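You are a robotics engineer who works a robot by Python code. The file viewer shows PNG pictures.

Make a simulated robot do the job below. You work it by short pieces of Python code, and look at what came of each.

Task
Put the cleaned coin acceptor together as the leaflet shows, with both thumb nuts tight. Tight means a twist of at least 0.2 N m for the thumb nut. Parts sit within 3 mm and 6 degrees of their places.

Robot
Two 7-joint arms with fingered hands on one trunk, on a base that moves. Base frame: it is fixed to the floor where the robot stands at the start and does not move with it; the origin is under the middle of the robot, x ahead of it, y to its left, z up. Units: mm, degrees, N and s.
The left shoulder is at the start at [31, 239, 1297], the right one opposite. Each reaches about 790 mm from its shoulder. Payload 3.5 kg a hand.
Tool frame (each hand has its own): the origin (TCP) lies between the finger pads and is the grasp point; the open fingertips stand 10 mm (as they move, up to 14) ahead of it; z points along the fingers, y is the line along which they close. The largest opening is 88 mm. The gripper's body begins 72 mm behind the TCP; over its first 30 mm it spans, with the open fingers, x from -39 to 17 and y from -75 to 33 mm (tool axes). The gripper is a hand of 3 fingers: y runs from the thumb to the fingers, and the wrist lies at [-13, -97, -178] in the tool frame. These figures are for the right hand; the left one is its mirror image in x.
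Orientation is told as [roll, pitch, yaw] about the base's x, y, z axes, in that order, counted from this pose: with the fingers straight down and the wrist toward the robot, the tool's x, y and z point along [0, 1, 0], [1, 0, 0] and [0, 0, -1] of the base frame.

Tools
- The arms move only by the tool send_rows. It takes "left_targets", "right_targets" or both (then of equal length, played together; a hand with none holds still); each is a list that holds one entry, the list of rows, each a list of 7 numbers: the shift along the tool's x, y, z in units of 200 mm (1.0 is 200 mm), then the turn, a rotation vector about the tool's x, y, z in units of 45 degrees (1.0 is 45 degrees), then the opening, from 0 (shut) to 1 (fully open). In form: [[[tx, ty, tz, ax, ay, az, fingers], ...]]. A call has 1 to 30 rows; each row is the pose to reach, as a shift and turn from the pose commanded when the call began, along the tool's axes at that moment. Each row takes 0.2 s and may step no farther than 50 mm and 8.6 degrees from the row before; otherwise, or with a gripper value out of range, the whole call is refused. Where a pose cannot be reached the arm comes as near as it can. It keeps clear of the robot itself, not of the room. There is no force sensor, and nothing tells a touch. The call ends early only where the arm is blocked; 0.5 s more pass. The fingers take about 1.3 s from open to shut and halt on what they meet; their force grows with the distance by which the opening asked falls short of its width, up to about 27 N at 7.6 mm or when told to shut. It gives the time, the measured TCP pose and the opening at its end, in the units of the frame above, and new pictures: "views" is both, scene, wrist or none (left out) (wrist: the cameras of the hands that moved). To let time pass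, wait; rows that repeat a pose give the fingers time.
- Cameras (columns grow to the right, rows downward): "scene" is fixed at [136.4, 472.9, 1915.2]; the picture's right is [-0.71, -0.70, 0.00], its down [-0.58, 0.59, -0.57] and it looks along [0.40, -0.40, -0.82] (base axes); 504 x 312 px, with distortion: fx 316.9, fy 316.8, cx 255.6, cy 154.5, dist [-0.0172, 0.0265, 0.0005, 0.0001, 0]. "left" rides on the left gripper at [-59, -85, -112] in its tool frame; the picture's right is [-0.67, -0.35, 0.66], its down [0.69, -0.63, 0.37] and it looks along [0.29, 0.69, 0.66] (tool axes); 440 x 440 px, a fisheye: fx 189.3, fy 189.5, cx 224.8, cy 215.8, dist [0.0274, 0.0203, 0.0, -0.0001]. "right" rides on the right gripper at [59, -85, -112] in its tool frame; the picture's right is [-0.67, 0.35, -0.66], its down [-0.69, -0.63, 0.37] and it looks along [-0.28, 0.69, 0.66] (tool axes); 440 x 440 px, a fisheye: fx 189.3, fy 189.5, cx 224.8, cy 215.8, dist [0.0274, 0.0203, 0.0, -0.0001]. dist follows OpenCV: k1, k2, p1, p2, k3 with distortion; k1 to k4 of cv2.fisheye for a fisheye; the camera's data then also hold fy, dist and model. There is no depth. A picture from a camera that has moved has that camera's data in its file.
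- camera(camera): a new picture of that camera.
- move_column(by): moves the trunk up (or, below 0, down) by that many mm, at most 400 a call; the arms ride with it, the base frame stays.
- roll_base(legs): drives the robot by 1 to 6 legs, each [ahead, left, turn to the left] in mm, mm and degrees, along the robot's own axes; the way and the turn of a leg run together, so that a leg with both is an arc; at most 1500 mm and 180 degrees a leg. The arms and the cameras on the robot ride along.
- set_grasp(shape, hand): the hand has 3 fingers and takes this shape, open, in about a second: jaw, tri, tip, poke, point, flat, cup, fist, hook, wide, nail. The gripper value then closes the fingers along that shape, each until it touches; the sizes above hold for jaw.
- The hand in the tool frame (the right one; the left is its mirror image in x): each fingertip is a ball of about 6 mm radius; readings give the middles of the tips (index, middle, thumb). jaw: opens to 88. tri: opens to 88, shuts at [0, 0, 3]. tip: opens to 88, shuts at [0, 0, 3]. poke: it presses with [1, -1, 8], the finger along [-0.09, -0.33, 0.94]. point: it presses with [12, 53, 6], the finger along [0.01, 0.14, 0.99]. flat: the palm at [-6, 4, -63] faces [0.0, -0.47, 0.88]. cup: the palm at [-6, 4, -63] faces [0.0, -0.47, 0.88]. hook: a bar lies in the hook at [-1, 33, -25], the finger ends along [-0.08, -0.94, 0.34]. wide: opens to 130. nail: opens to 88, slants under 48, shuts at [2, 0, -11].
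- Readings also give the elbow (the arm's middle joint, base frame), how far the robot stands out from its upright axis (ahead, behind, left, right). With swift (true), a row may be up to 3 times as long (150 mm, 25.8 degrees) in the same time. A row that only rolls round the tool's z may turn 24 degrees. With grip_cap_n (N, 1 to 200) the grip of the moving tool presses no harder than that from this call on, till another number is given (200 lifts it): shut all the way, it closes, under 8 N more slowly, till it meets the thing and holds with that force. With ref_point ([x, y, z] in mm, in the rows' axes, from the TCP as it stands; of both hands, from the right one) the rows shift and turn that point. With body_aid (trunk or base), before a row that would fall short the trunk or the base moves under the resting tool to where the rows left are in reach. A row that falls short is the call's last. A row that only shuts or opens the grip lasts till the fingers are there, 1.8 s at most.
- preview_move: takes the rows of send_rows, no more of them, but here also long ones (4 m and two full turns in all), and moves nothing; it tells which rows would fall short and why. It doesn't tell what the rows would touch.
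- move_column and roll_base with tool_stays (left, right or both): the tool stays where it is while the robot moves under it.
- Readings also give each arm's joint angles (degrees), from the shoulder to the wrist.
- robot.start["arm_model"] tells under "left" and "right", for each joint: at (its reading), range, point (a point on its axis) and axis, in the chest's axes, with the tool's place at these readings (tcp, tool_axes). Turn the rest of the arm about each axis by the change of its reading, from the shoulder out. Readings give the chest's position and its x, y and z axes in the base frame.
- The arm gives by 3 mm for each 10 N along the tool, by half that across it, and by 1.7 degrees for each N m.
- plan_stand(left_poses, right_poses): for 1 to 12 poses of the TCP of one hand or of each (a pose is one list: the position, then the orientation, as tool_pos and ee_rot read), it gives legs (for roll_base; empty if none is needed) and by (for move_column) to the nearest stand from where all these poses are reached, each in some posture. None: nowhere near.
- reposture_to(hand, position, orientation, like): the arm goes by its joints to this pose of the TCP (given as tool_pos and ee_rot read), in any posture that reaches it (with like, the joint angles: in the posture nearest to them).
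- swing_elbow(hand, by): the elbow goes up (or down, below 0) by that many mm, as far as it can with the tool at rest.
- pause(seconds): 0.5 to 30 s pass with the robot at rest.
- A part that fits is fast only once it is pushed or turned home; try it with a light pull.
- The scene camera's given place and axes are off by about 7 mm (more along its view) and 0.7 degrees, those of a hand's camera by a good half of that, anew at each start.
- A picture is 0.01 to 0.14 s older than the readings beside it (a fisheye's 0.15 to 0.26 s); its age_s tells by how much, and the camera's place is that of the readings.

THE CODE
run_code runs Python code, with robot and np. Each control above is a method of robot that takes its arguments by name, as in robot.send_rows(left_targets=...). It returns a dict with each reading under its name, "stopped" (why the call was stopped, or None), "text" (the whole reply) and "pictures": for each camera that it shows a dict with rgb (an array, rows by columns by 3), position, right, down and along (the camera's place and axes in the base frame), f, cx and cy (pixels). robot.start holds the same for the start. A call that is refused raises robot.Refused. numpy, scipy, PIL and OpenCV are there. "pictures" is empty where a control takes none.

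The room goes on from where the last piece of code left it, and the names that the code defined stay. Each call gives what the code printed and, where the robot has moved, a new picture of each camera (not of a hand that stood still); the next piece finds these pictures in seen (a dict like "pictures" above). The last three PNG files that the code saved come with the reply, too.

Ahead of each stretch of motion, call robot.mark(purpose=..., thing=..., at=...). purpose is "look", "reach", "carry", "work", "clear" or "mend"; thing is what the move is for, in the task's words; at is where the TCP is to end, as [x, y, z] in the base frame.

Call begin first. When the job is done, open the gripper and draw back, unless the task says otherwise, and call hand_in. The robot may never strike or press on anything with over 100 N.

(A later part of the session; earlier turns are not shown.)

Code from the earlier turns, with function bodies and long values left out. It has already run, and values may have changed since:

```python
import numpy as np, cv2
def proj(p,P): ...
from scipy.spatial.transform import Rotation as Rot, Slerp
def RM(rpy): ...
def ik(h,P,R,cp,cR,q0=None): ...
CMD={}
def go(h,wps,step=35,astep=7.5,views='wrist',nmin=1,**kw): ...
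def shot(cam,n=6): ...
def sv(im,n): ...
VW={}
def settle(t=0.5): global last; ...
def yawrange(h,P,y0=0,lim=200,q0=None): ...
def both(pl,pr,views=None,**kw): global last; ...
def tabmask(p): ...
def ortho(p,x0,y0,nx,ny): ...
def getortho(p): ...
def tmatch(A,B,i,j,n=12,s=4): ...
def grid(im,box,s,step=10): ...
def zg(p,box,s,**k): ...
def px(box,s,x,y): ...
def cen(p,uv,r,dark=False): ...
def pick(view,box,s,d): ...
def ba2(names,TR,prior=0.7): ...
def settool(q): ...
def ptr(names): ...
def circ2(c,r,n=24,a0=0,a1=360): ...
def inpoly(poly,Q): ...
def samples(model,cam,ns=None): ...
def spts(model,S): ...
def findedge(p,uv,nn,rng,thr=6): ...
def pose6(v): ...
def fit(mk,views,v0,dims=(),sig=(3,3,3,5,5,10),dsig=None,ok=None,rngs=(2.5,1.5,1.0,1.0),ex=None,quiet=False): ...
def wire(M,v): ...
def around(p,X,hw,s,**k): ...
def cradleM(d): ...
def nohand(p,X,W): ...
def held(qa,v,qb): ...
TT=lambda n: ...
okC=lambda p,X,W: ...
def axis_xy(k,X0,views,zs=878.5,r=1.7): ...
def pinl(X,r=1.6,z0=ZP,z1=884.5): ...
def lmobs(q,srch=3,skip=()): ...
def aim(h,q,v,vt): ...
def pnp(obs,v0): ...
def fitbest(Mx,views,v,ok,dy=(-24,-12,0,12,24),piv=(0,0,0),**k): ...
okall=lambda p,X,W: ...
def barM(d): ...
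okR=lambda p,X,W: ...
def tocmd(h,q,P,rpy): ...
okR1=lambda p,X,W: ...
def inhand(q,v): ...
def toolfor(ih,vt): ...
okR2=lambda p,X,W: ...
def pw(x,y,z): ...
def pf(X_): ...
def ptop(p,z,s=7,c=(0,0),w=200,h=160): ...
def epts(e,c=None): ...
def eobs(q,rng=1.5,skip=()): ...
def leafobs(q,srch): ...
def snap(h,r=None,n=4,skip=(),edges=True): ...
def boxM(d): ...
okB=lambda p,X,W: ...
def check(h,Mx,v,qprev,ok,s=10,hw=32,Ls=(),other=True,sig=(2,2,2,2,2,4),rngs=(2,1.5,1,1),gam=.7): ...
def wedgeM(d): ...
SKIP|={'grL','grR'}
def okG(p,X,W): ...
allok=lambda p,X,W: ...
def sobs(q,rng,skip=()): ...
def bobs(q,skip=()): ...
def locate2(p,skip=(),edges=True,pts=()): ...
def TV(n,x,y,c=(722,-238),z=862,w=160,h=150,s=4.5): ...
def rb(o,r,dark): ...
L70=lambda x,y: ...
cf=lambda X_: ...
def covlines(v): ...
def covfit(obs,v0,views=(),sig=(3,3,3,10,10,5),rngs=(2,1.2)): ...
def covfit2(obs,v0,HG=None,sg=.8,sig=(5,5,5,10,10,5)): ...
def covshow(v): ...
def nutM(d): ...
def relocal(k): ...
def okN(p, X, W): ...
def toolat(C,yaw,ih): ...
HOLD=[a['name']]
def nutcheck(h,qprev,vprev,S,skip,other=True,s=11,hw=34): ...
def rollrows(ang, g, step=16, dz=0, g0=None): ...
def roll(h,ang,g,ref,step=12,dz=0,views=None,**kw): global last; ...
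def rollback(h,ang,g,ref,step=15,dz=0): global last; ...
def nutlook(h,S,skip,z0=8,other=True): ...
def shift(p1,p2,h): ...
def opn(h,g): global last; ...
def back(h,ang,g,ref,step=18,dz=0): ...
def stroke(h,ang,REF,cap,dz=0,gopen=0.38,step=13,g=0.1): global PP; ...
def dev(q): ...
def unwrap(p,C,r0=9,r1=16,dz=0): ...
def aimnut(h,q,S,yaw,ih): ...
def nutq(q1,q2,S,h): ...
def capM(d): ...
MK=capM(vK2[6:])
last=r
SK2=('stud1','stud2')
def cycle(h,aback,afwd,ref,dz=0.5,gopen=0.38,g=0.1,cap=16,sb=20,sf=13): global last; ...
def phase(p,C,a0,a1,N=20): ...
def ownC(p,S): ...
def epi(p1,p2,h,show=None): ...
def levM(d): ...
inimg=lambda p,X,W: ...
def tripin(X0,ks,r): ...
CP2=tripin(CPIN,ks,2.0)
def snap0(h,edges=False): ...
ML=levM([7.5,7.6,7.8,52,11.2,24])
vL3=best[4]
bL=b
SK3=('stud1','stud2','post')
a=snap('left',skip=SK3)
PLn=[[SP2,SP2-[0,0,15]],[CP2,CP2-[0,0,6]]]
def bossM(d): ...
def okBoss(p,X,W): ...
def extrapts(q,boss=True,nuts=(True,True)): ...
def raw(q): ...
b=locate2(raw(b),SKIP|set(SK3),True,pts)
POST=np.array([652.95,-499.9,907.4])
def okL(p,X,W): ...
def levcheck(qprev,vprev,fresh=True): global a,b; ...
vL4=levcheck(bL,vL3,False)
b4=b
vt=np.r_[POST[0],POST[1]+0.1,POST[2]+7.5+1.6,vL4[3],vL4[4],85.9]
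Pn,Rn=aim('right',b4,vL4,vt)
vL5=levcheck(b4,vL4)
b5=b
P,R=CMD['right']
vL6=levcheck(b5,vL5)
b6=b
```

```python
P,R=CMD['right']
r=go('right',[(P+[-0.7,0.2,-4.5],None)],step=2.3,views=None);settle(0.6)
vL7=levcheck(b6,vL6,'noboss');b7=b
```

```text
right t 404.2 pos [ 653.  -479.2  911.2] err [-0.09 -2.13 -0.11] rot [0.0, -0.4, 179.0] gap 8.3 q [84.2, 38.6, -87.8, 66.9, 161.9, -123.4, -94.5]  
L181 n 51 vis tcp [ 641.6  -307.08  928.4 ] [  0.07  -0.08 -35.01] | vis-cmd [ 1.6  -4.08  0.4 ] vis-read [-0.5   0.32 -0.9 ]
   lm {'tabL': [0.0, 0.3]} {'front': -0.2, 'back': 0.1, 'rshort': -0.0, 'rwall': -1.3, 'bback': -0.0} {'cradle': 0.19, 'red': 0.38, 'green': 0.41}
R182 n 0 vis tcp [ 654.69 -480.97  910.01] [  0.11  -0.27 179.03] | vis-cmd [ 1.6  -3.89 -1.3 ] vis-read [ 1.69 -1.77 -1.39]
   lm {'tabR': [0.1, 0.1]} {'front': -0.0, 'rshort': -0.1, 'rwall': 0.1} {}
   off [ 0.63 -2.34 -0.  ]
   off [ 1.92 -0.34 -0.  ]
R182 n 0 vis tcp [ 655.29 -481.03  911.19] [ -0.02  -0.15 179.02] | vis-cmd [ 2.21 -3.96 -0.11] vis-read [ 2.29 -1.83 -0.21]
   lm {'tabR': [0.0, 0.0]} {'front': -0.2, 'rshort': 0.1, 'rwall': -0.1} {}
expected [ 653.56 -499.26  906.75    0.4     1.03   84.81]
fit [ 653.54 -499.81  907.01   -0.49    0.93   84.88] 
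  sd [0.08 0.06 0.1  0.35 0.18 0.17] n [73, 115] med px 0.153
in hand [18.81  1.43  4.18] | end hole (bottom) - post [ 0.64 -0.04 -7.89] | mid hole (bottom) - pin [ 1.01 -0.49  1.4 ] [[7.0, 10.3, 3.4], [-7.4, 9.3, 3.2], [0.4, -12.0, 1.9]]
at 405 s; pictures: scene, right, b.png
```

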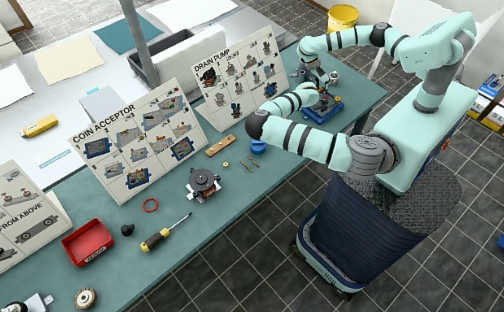

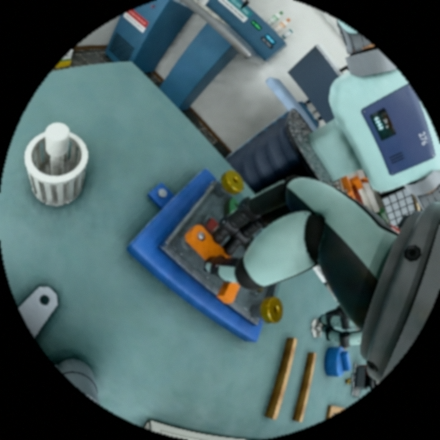

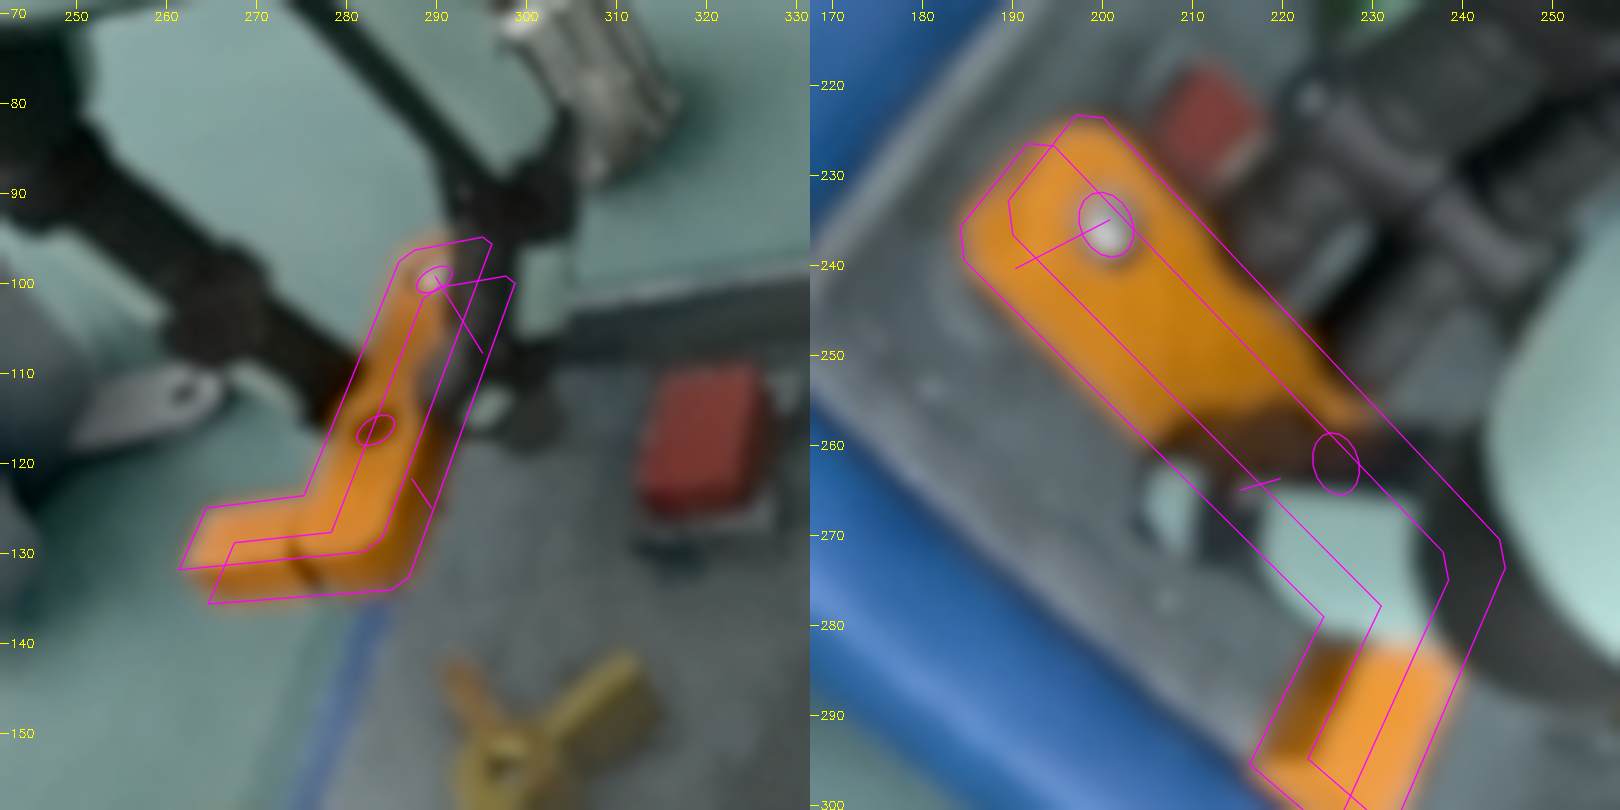

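```python
P,R=CMD['right'];R2=Rot.from_euler('z',0.7,degrees=True).as_matrix()@R
r=go('right',[(P+[-0.8,0.2,-0.5],R2),(P+[-0.8,0.2,-7.2],R2)],step=1.9,views=None);settle(0.6)
vL8=levcheck(b7,vL7,'noboss');b8=b
```

```text
right t 406.2 pos [ 651.8 -480.   904.5] err [-0.49 -3.13  0.39] rot [-0.4, 0.0, 179.5] gap 8.5 q [83.3, 38.4, -87.3, 67.0, 160.3, -122.6, -95.5]  
L183 n 51 vis tcp [ 641.76 -307.08  928.37] [  0.07  -0.07 -35.  ] | vis-cmd [ 1.76 -4.08  0.37] vis-read [-0.34  0.32 -0.83]
   lm {'tabL': [0.1, 0.3]} {'front': -0.1, 'back': -0.0, 'rshort': 0.1, 'rwall': -1.2, 'bback': -0.2} {'cradle': 0.24, 'red': 0.22, 'green': 0.41}
R184 n 0 vis tcp [ 655.15 -480.56  904.78] [ -0.46   0.02 179.33] | vis-cmd [ 2.86 -3.68  0.67] vis-read [ 3.55 -0.66  0.28]
   lm {'tabR': [0.1, 0.0]} {'rshort': 0.3, 'rwall': -0.2} {}
   off [ 1.02 -0.51 -0.  ]
   off [ 0.54 -0.05 -0.  ]
R184 n 0 vis tcp [ 654.63 -480.6   904.57] [ -0.53   0.24 179.43] | vis-cmd [ 2.34 -3.72  0.46] vis-read [ 3.03 -0.7   0.07]
   lm {'tabR': [0.2, 0.0]} {'front': -0.4, 'rshort': 0.1, 'rwall': -0.1} {}
expected [ 653.04 -499.35  900.2    -0.84    0.39   85.28]
fit [ 653.77 -499.27  899.91   -0.8    -0.46   86.3 ] 
  sd [0.12 0.06 0.16 0.36 0.25 0.2 ] n [77, 113] med px 0.18
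in hand [18.72  0.7   4.48] | end hole (bottom) - post [  0.92   0.68 -14.98] | mid hole (bottom) - pin [ 0.55  0.29 -4.96] [[6.5, 10.0, 2.8], [-7.4, 9.3, 3.2], [1.2, -11.4, 1.2]]
at 407 s; pictures: scene, right, b.png
```

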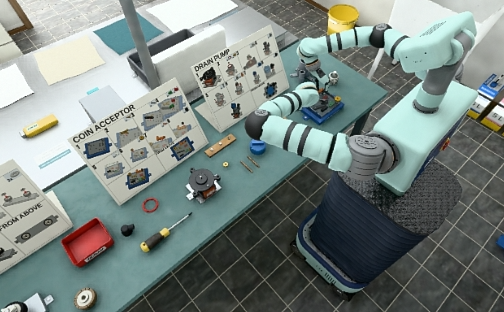

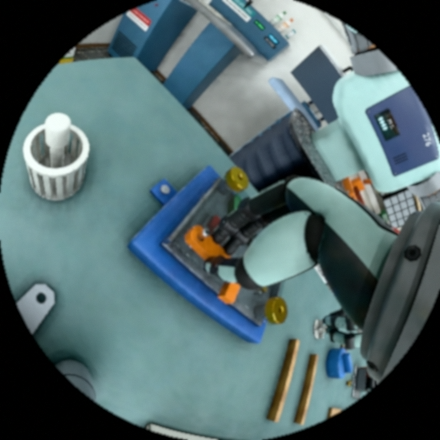

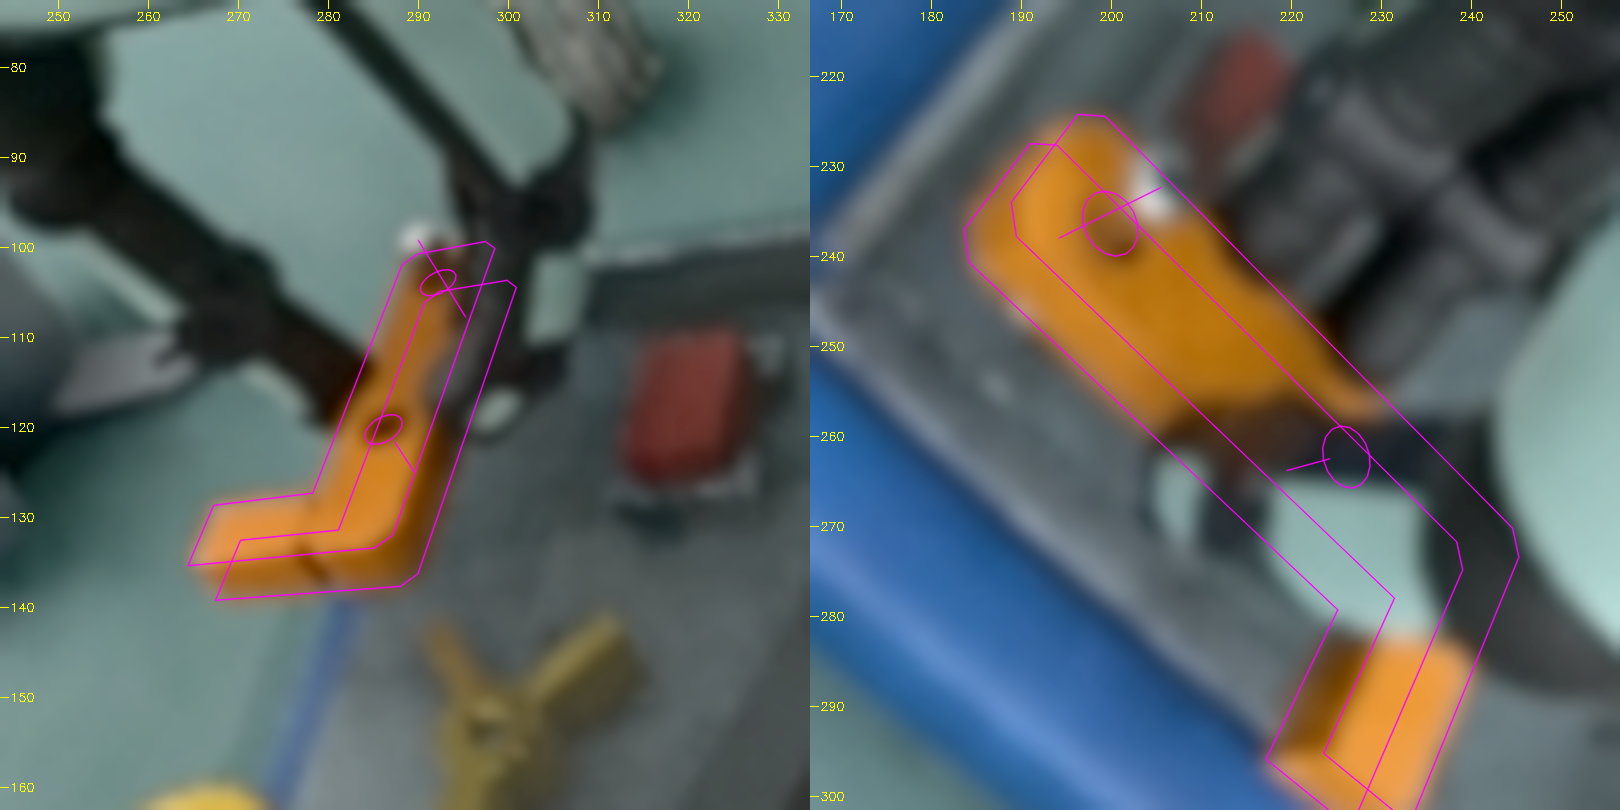

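```python
P,R=CMD['right']
r=go('right',[(P+[0,0,-0.8],None)],views=None)
robot.mark(purpose='clear',thing='lever',at=[600,-622,908])
opn('right',0.32)
P,R=CMD['right']
r=go('right',[(P+[0,0,16],None),(P+[-4,-10,38],[0,0,172]),((622,-565,945),[0,0,100],0.25),((602,-615,922),[0,0,45],0.2),((599,-619,908),[0,0,35],0.2)],step=16,astep=7.5,views=None)
settle(0.6)
a=snap('left',skip=SK2);b=snap('right',skip=SK2)
vLf=fit(lambda d:ML,[b,a],np.r_[POST[:2],899,0,0,86],sig=(1.5,1.5,1.5,2,2,3),rngs=(2,1.5,1,1))
sv(np.hstack([around(p,vLf[:3]+[3,20,-3],36,11,lines=wire(ML,vLf)+PLn,gam=.8) for p in (a,b)]),'b.png')
sv(np.hstack([cv2.resize(a['rgb'],None,fx=2,fy=2,interpolation=cv2.INTER_CUBIC),cv2.resize(b['rgb'],None,fx=2,fy=2,interpolation=cv2.INTER_CUBIC)]),'a.png')
cp=np.array(last['chest position']);cR=np.array(last['chest axes']).T
for yaw in (-30,-45,-60,-75):
    q,e=ik('left',POST+[0,0,4],RM([0,0,yaw]),cp,cR,last['left_joint angles']);print(yaw,q.round(),round(e,1))
```

```text
right t 407.2 pos [ 652.8 -479.6  905.5] err [ 0.51 -2.73  2.19] rot [-0.4, 0.0, 179.5] gap 8.4 q [83.2, 38.4, -87.2, 67.0, 160.2, -122.6, -95.5]  
right t 413.4 pos [ 598.4 -622.3  907. ] err [-0.6 -3.3 -1. ] rot [0.1, -0.1, 34.9] gap 17.2 q [65.3, 94.1, -87.9, 121.8, 75.8, -25.6, 24.8]  
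L185 n 50 vis tcp [ 641.65 -307.79  928.43] [  0.1   -0.03 -35.01] | vis-cmd [ 1.65 -4.79  0.43] vis-read [-0.75  0.21  0.53]
   lm {'post': [0.4, 0.2], 'tabL': [0.0, 0.1]} {'front': -0.1, 'back': -0.0, 'rshort': 0.1, 'rwall': -1.3, 'bback': -0.1} {'cradle': 0.15, 'red': 0.35, 'green': 0.34}
R186 n 45 vis tcp [ 598.29 -623.84  907.73] [ 0.26 -0.06 35.05] | vis-cmd [-0.71 -4.84 -0.27] vis-read [-0.51 -1.14  0.43]
   lm {'tabR': [-0.0, 0.2]} {'front': 0.2, 'back': -0.8, 'rshort': -0.1, 'rwall': 0.0, 'lwin': 0.1, 'bback': -0.1} {'cradle': 0.33, 'red': 0.54}
fit [ 653.12 -499.37  900.11    0.16   -0.42   86.35] 
  sd [0.1  0.07 0.09 0.24 0.15 0.18] n [173, 181] med px 0.135
-30 [ 90.   6. -86.  75.  68. -71.  92.] 0.0
-45 [ 89.   9. -86.  75.  70. -59.  71.] 0.0
-60 [ 87.  10. -83.  73.  78. -52.  44.] 0.0
-75 [ 81.   9. -74.  67.  90. -56.  14.] 0.0
at 414 s; pictures: scene, right, b.png, a.png
```

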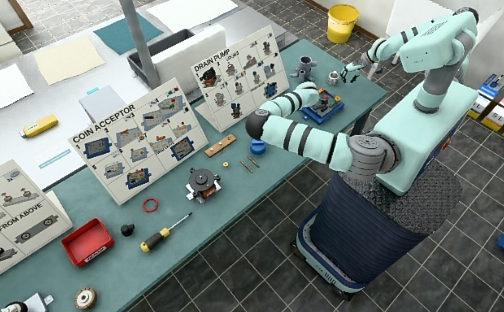

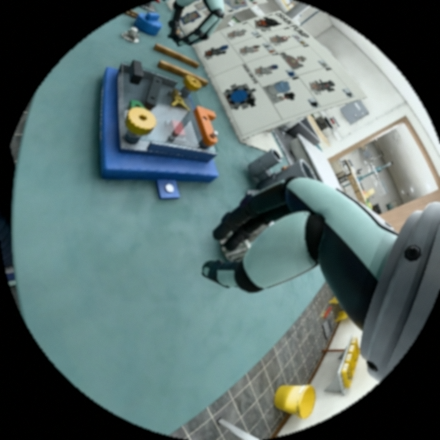

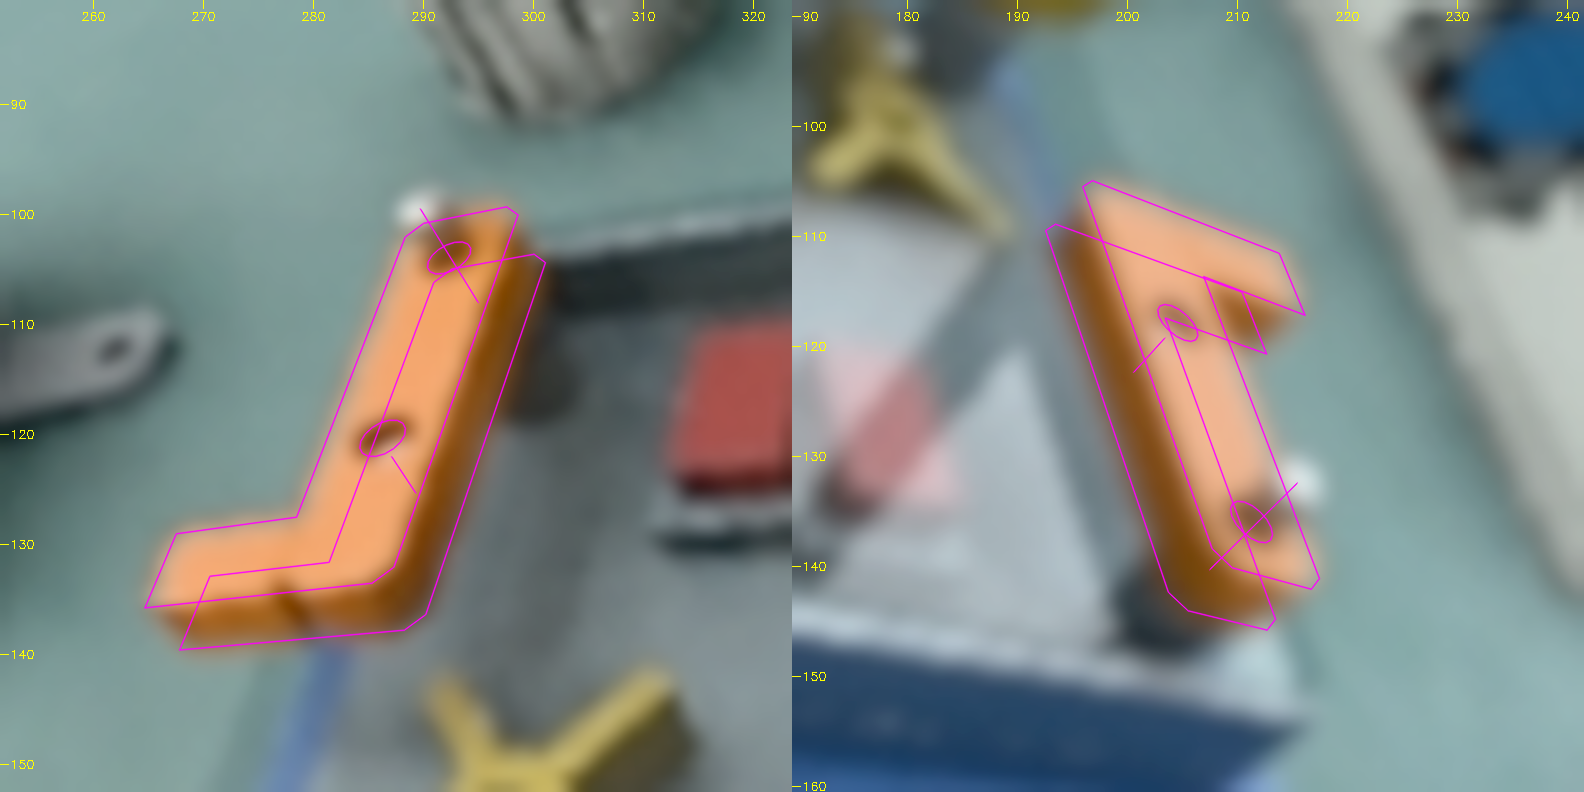

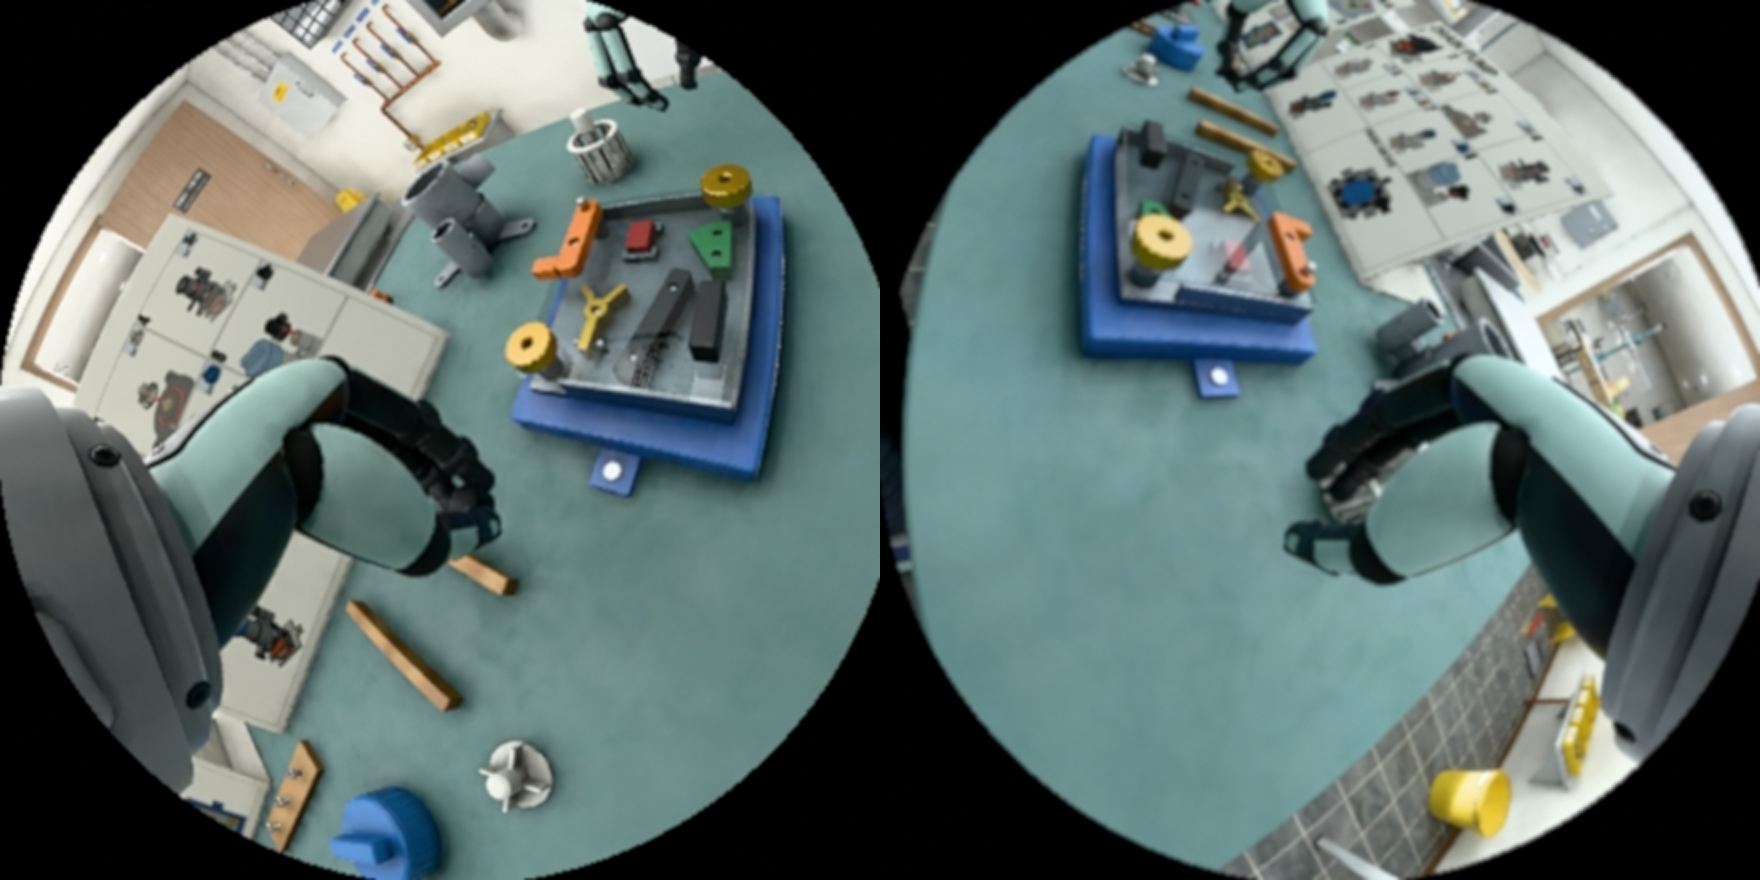

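```python
ihK=np.array([0.6,1.25,0.8])
Pv,Rv=toolat(POST+[0,0,15.5],-50,ihK);Pc=Pv-np.array([1.7,-4.7,0.4])
robot.mark(purpose='carry',thing='cap',at=[652,-499,911])
r=go('left',[((644,-360,942),[0,0,-39]),(Pc+[-2,25,14],[0,0,-48]),(Pc,[0,0,-50])],step=24,views=None)
settle(0.6)
a=snap('left',skip=SK3);b=snap('right',skip=SK3)
print(last['left_fingertips'],last['left_finger_gap'])
vk=np.r_[a['TP']+a['TR']@ihK,0,0,0];print(vk[:3]-POST)
PLk=[[POST,POST-[0,0,7]],np.c_[circ2(POST,2.3,17,0,359.9),np.full(17,POST[2])]]
sv(np.hstack([around(p,vk[:3]-[0,0,9],hw,s_,lines=wire(MK,vk)+PLk,gam=.55) for p,hw,s_ in ((a,30,14),(b,21,20))]),'b.png')
sv(np.hstack([around(p,vk[:3]-[0,0,9],hw,s_,gam=.55) for p,hw,s_ in ((a,30,14),(b,21,20))]),'c.png')
sv(np.hstack([cv2.resize(a['rgb'],None,fx=2,fy=2,interpolation=cv2.INTER_CUBIC),cv2.resize(b['rgb'],None,fx=2,fy=2,interpolation=cv2.INTER_CUBIC)]),'a.png')
```

```text
left t 416.9 pos [ 650.9 -498.7  921.5] err [ 0.91 -4.07 -1.8 ] rot [0.4, 0.3, -50.1] gap 6.4 q [91.3, 10.8, -86.4, 77.2, 73.8, -56.7, 64.7]  
L187 n 13 vis tcp [ 650.74 -498.7   921.25] [  0.35   0.15 -49.9 ] | vis-cmd [ 0.75 -4.07 -2.05] vis-read [-0.06 -0.1  -0.35]
   lm {'tabR': [0.3, 0.2]} {'front': -0.1, 'back': -0.1, 'rwall': -0.2, 'lwin': -0.0, 'bback': -0.1, 'bleft': -0.2} {'cradle': 0.16, 'red': 0.23, 'green': 0.55}
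R188 n 23 vis tcp [ 598.41 -624.02  907.74] [ 0.26 -0.07 35.07] | vis-cmd [-0.59 -5.02 -0.26] vis-read [-1.09 -1.02 -0.16]
   lm {'tabR': [-0.4, -0.1]} {'front': 0.2, 'back': -0.5, 'rshort': -0.1, 'rwall': -0.0, 'lwin': 0.0, 'bback': -0.2} {'cradle': 0.24, 'red': 0.54}
[[-7.4, 5.8, 3.1], [8.4, 7.0, 4.4], [-0.1, -9.7, 2.1]] 6.4
[-0.95  0.63 13.05]
at 418 s; pictures: scene, left, b.png, c.png, a.png
```

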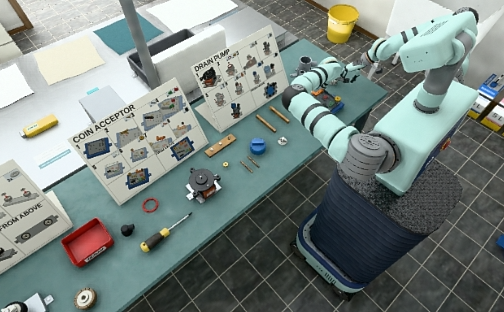

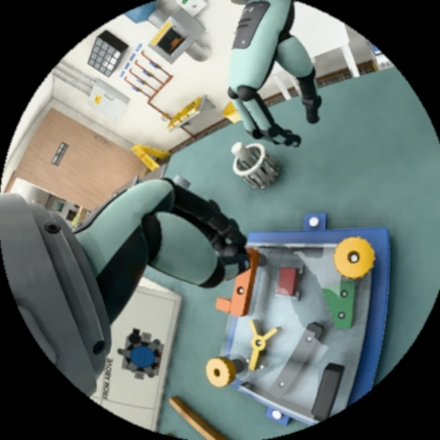

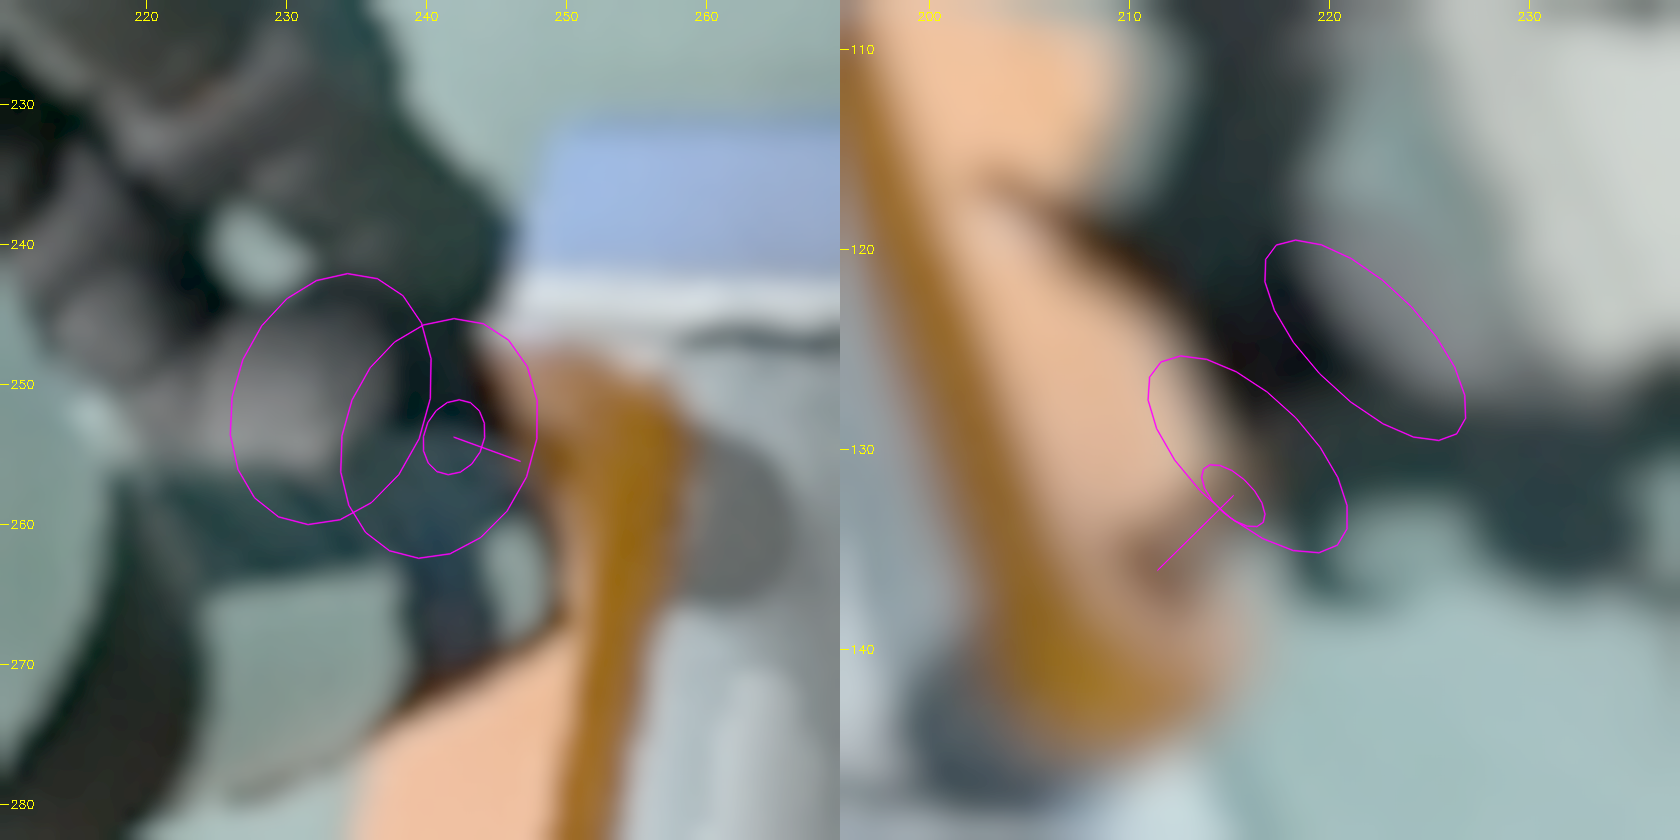

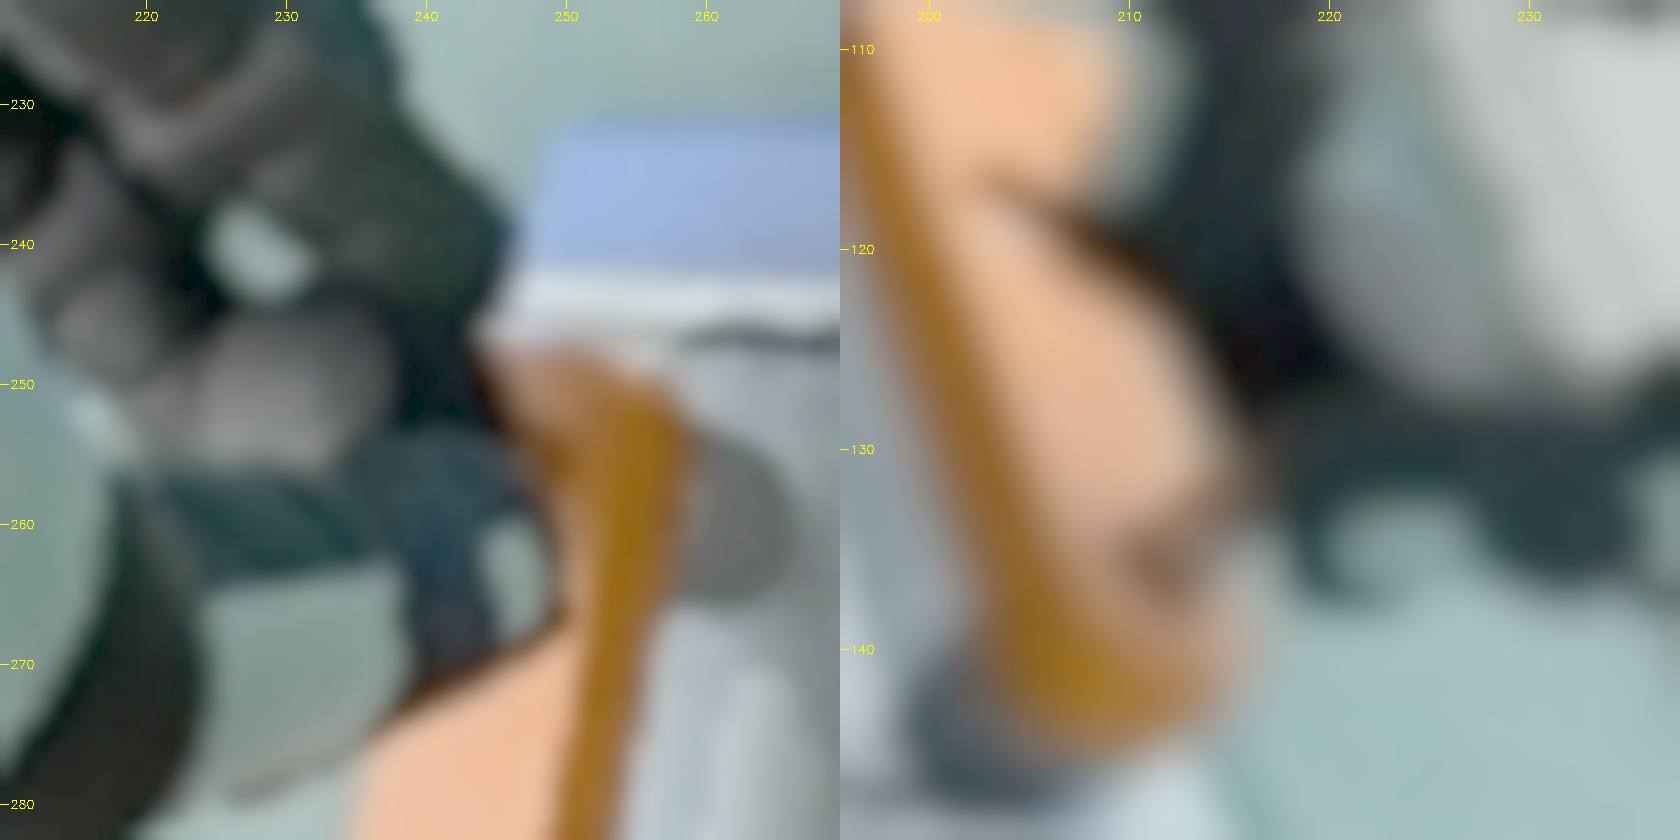

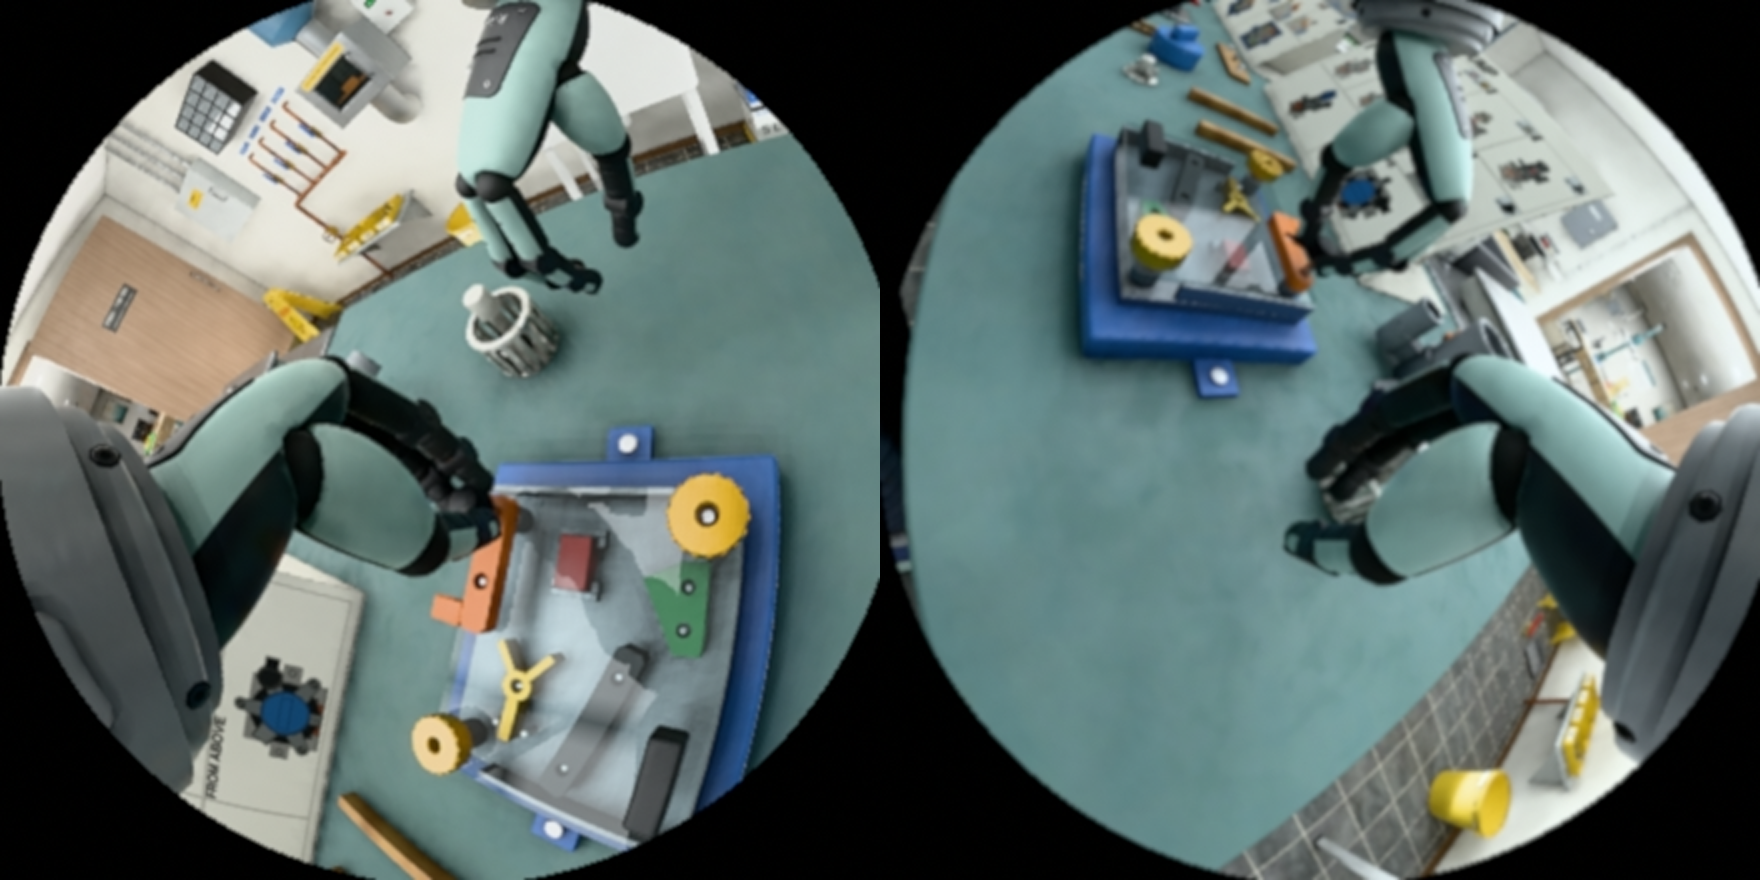

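```python
ks=['L138','L140','L141','L156','L185','L187']
sv(np.vstack([np.hstack([zg(VW[k],(212,230,256,274),13,gam=.5) for k in ks[i:i+3]]) for i in (0,3)]),'a.png')
a=dict(a);b=dict(b)
a['rgb']=shot('left',16)['rgb'];b['rgb']=shot('right',16)['rgb']
def bright(p,g=.5):
    q=dict(p);q.pop('f32',None);q['rgb']=(255*(p['rgb']/255.)**g).astype(np.uint8);return q
out=[]
for dz in (2,3):
    vk2=np.r_[vk[:3]+[0,0,dz],0,0,0]
    out.append(np.hstack([around(p,vk[:3]-[0,0,4],hw,s_,lines=wire(MK,vk2)+PLk,gam=.5) for p,hw,s_ in ((a,20,16),(b,16,20))]))
sv(np.vstack(out),'b.png')
```

```text
at 418 s; pictures: a.png, b.png
```

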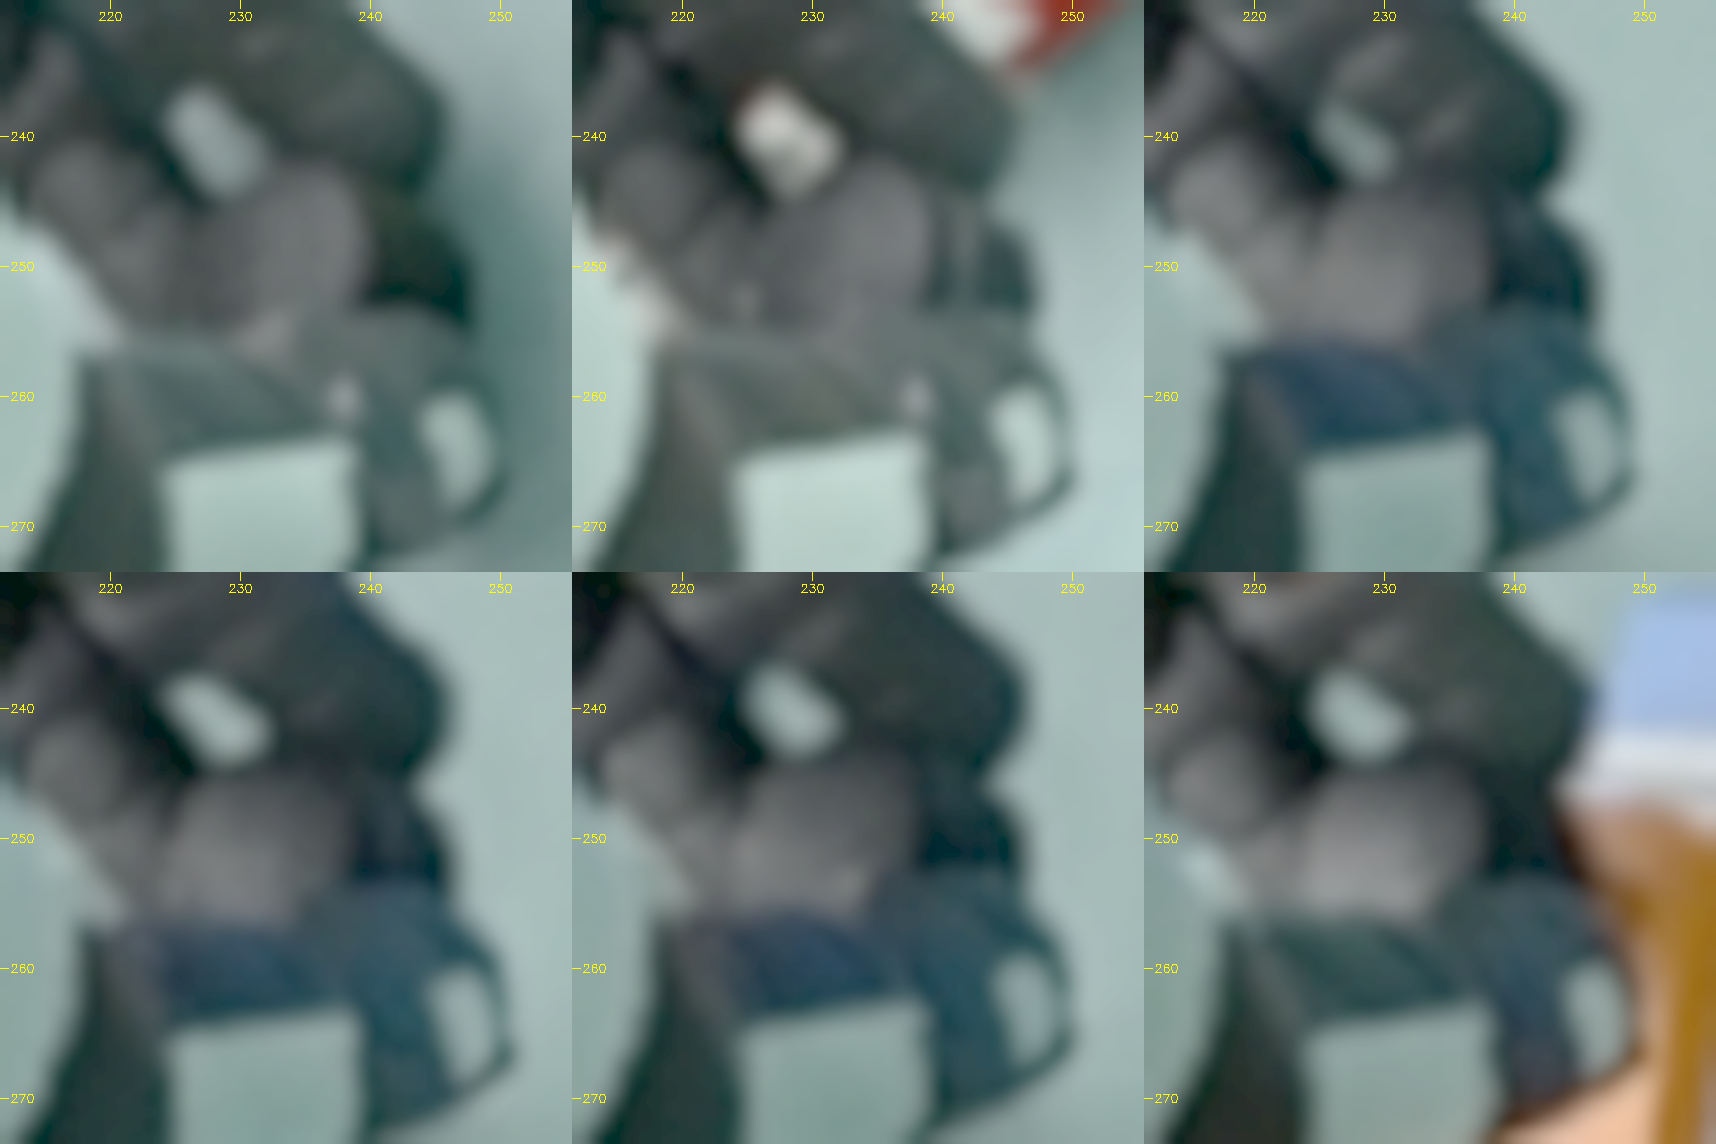

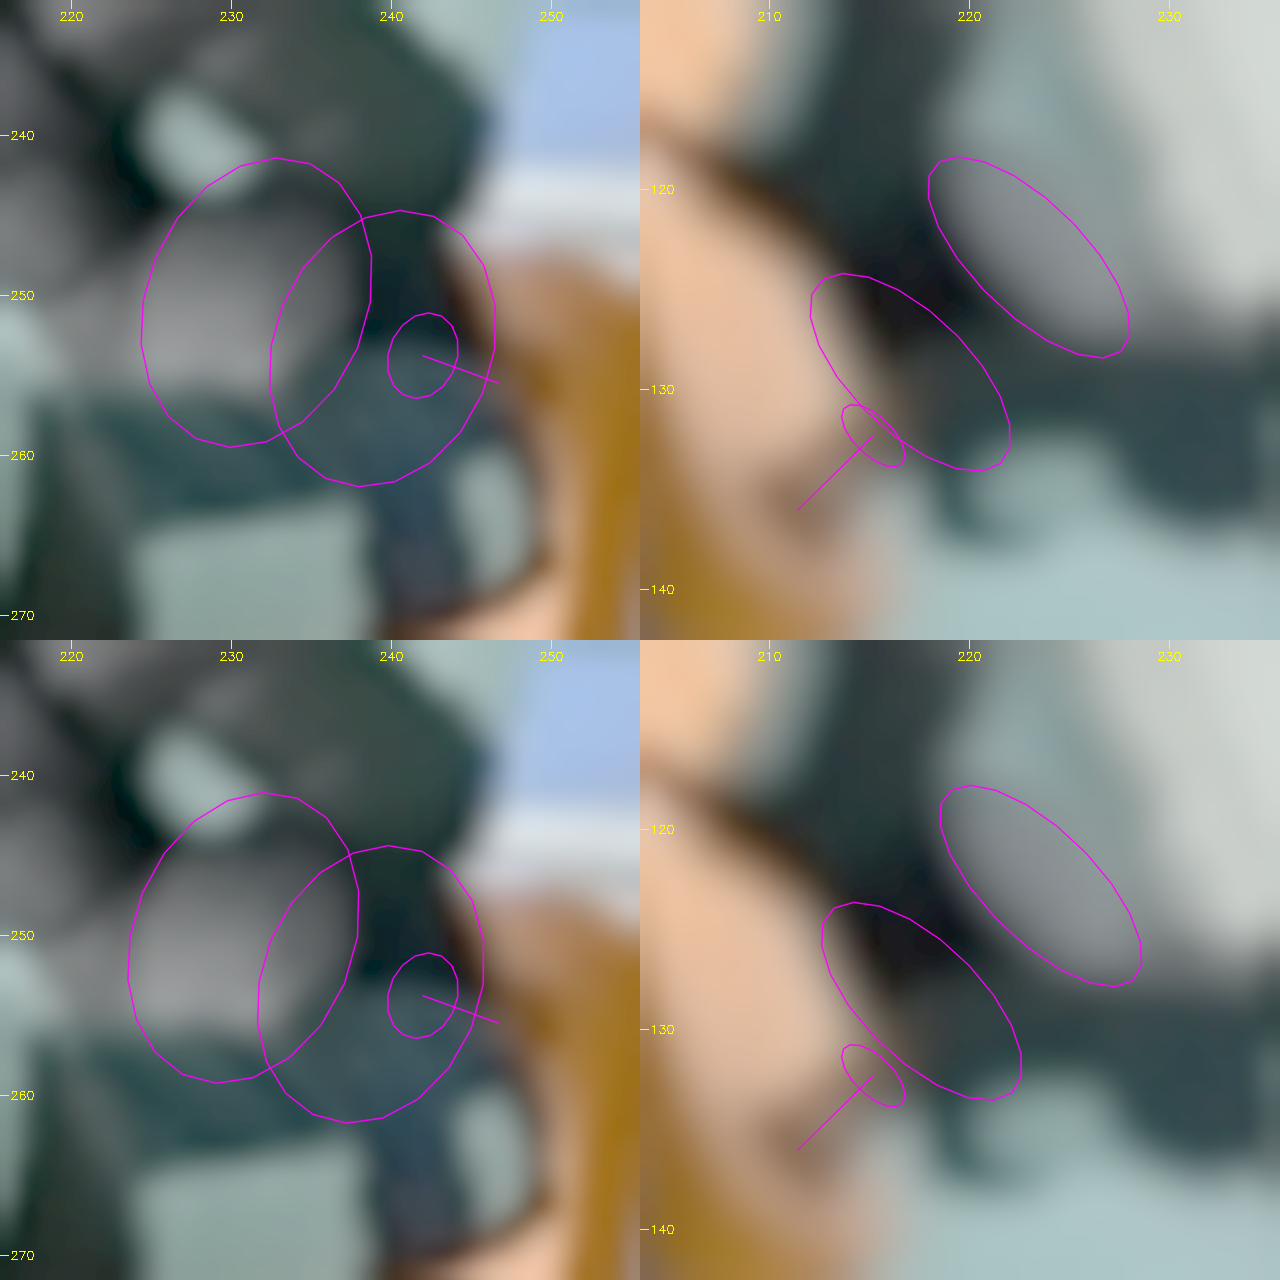

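```python
aB=bright(a);bB_=bright(b);a185=bright(dict(a,rgb=VW['L185']['rgb']));a185['name']='x185'
def okK(p,X,W):
    u,v=proj(p,W).T;t=X[:,2]>-1
    if p['hand']=='left':
        m=t&(v<253)&(u>226)
        if p['name']=='x185': m|=(~t)&(v>246.5)&(v<252.5)&(u>240)
        return m
    return t&(v<127.3)
res=[]
for d in ((0,0,2),(1,0,1.5),(1.5,-.3,1.5),(0.5,0,2.5)):
    v0=np.r_[vk[:3]+a['TR']@[d[0],d[1],-d[2]],0,0,0]
    v=fit(lambda d_:MK,[aB,a185,bB_],v0,sig=(1.5,1.5,1.5,1.5,1.5,.01),ok=okK,rngs=(1.5,1,1),quiet=True);print(v[:5].round(2),inhand(a,v)[0],v[:3]-POST);res.append(v)
vk3=np.mean(res,0)
sv(np.hstack([around(p,vk[:3]-[0,0,4],hw,s_,lines=wire(MK,vk3)+PLk) for p,hw,s_ in ((aB,20,15),(a185,20,15),(bB_,15,20))]),'b.png')
# where the post's tip stood in the right view before the cap came
p=VW['R186'];u=cen(p,proj(p,POST),2.2);print(u,proj(p,POST),proj(b,POST))
vl=fit(lambda d:ML,[a],vLf,sig=(1.5,1.5,.01,.01,.01,.01),ok=lambda p,X,W:(X[:,0]>24)&(X[:,1]>-8)|(X[:,1]>6),rngs=(2,1.5,1,1));print(vl[:3]-vLf[:3])
```

```text
[ 652.41 -498.72  922.8     1.06    1.79] [ 1.28  1.09 -1.54] [-0.54  1.18 15.4 ]
[ 652.68 -498.62  922.63    0.35    0.92] [ 1.55  1.19 -1.37] [-0.27  1.28 15.23]
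[ 652.45 -498.31  922.61   -0.79    0.91] [ 1.57  0.81 -1.35] [-0.5   1.59 15.21]
[ 652.35 -498.63  922.89    0.82    1.14] [ 1.29  0.98 -1.63] [-0.6   1.27 15.49]
[215.65 132.12] [215.28 132.39] [215.17 132.28]
fit [ 653.17 -499.86  900.11    0.16   -0.42   86.35] 
  sd [0.05 0.1  0.01 0.01 0.01 0.01] n [103] med px 0.186
[ 0.05 -0.49 -0.  ]
at 418 s; pictures: b.png
```

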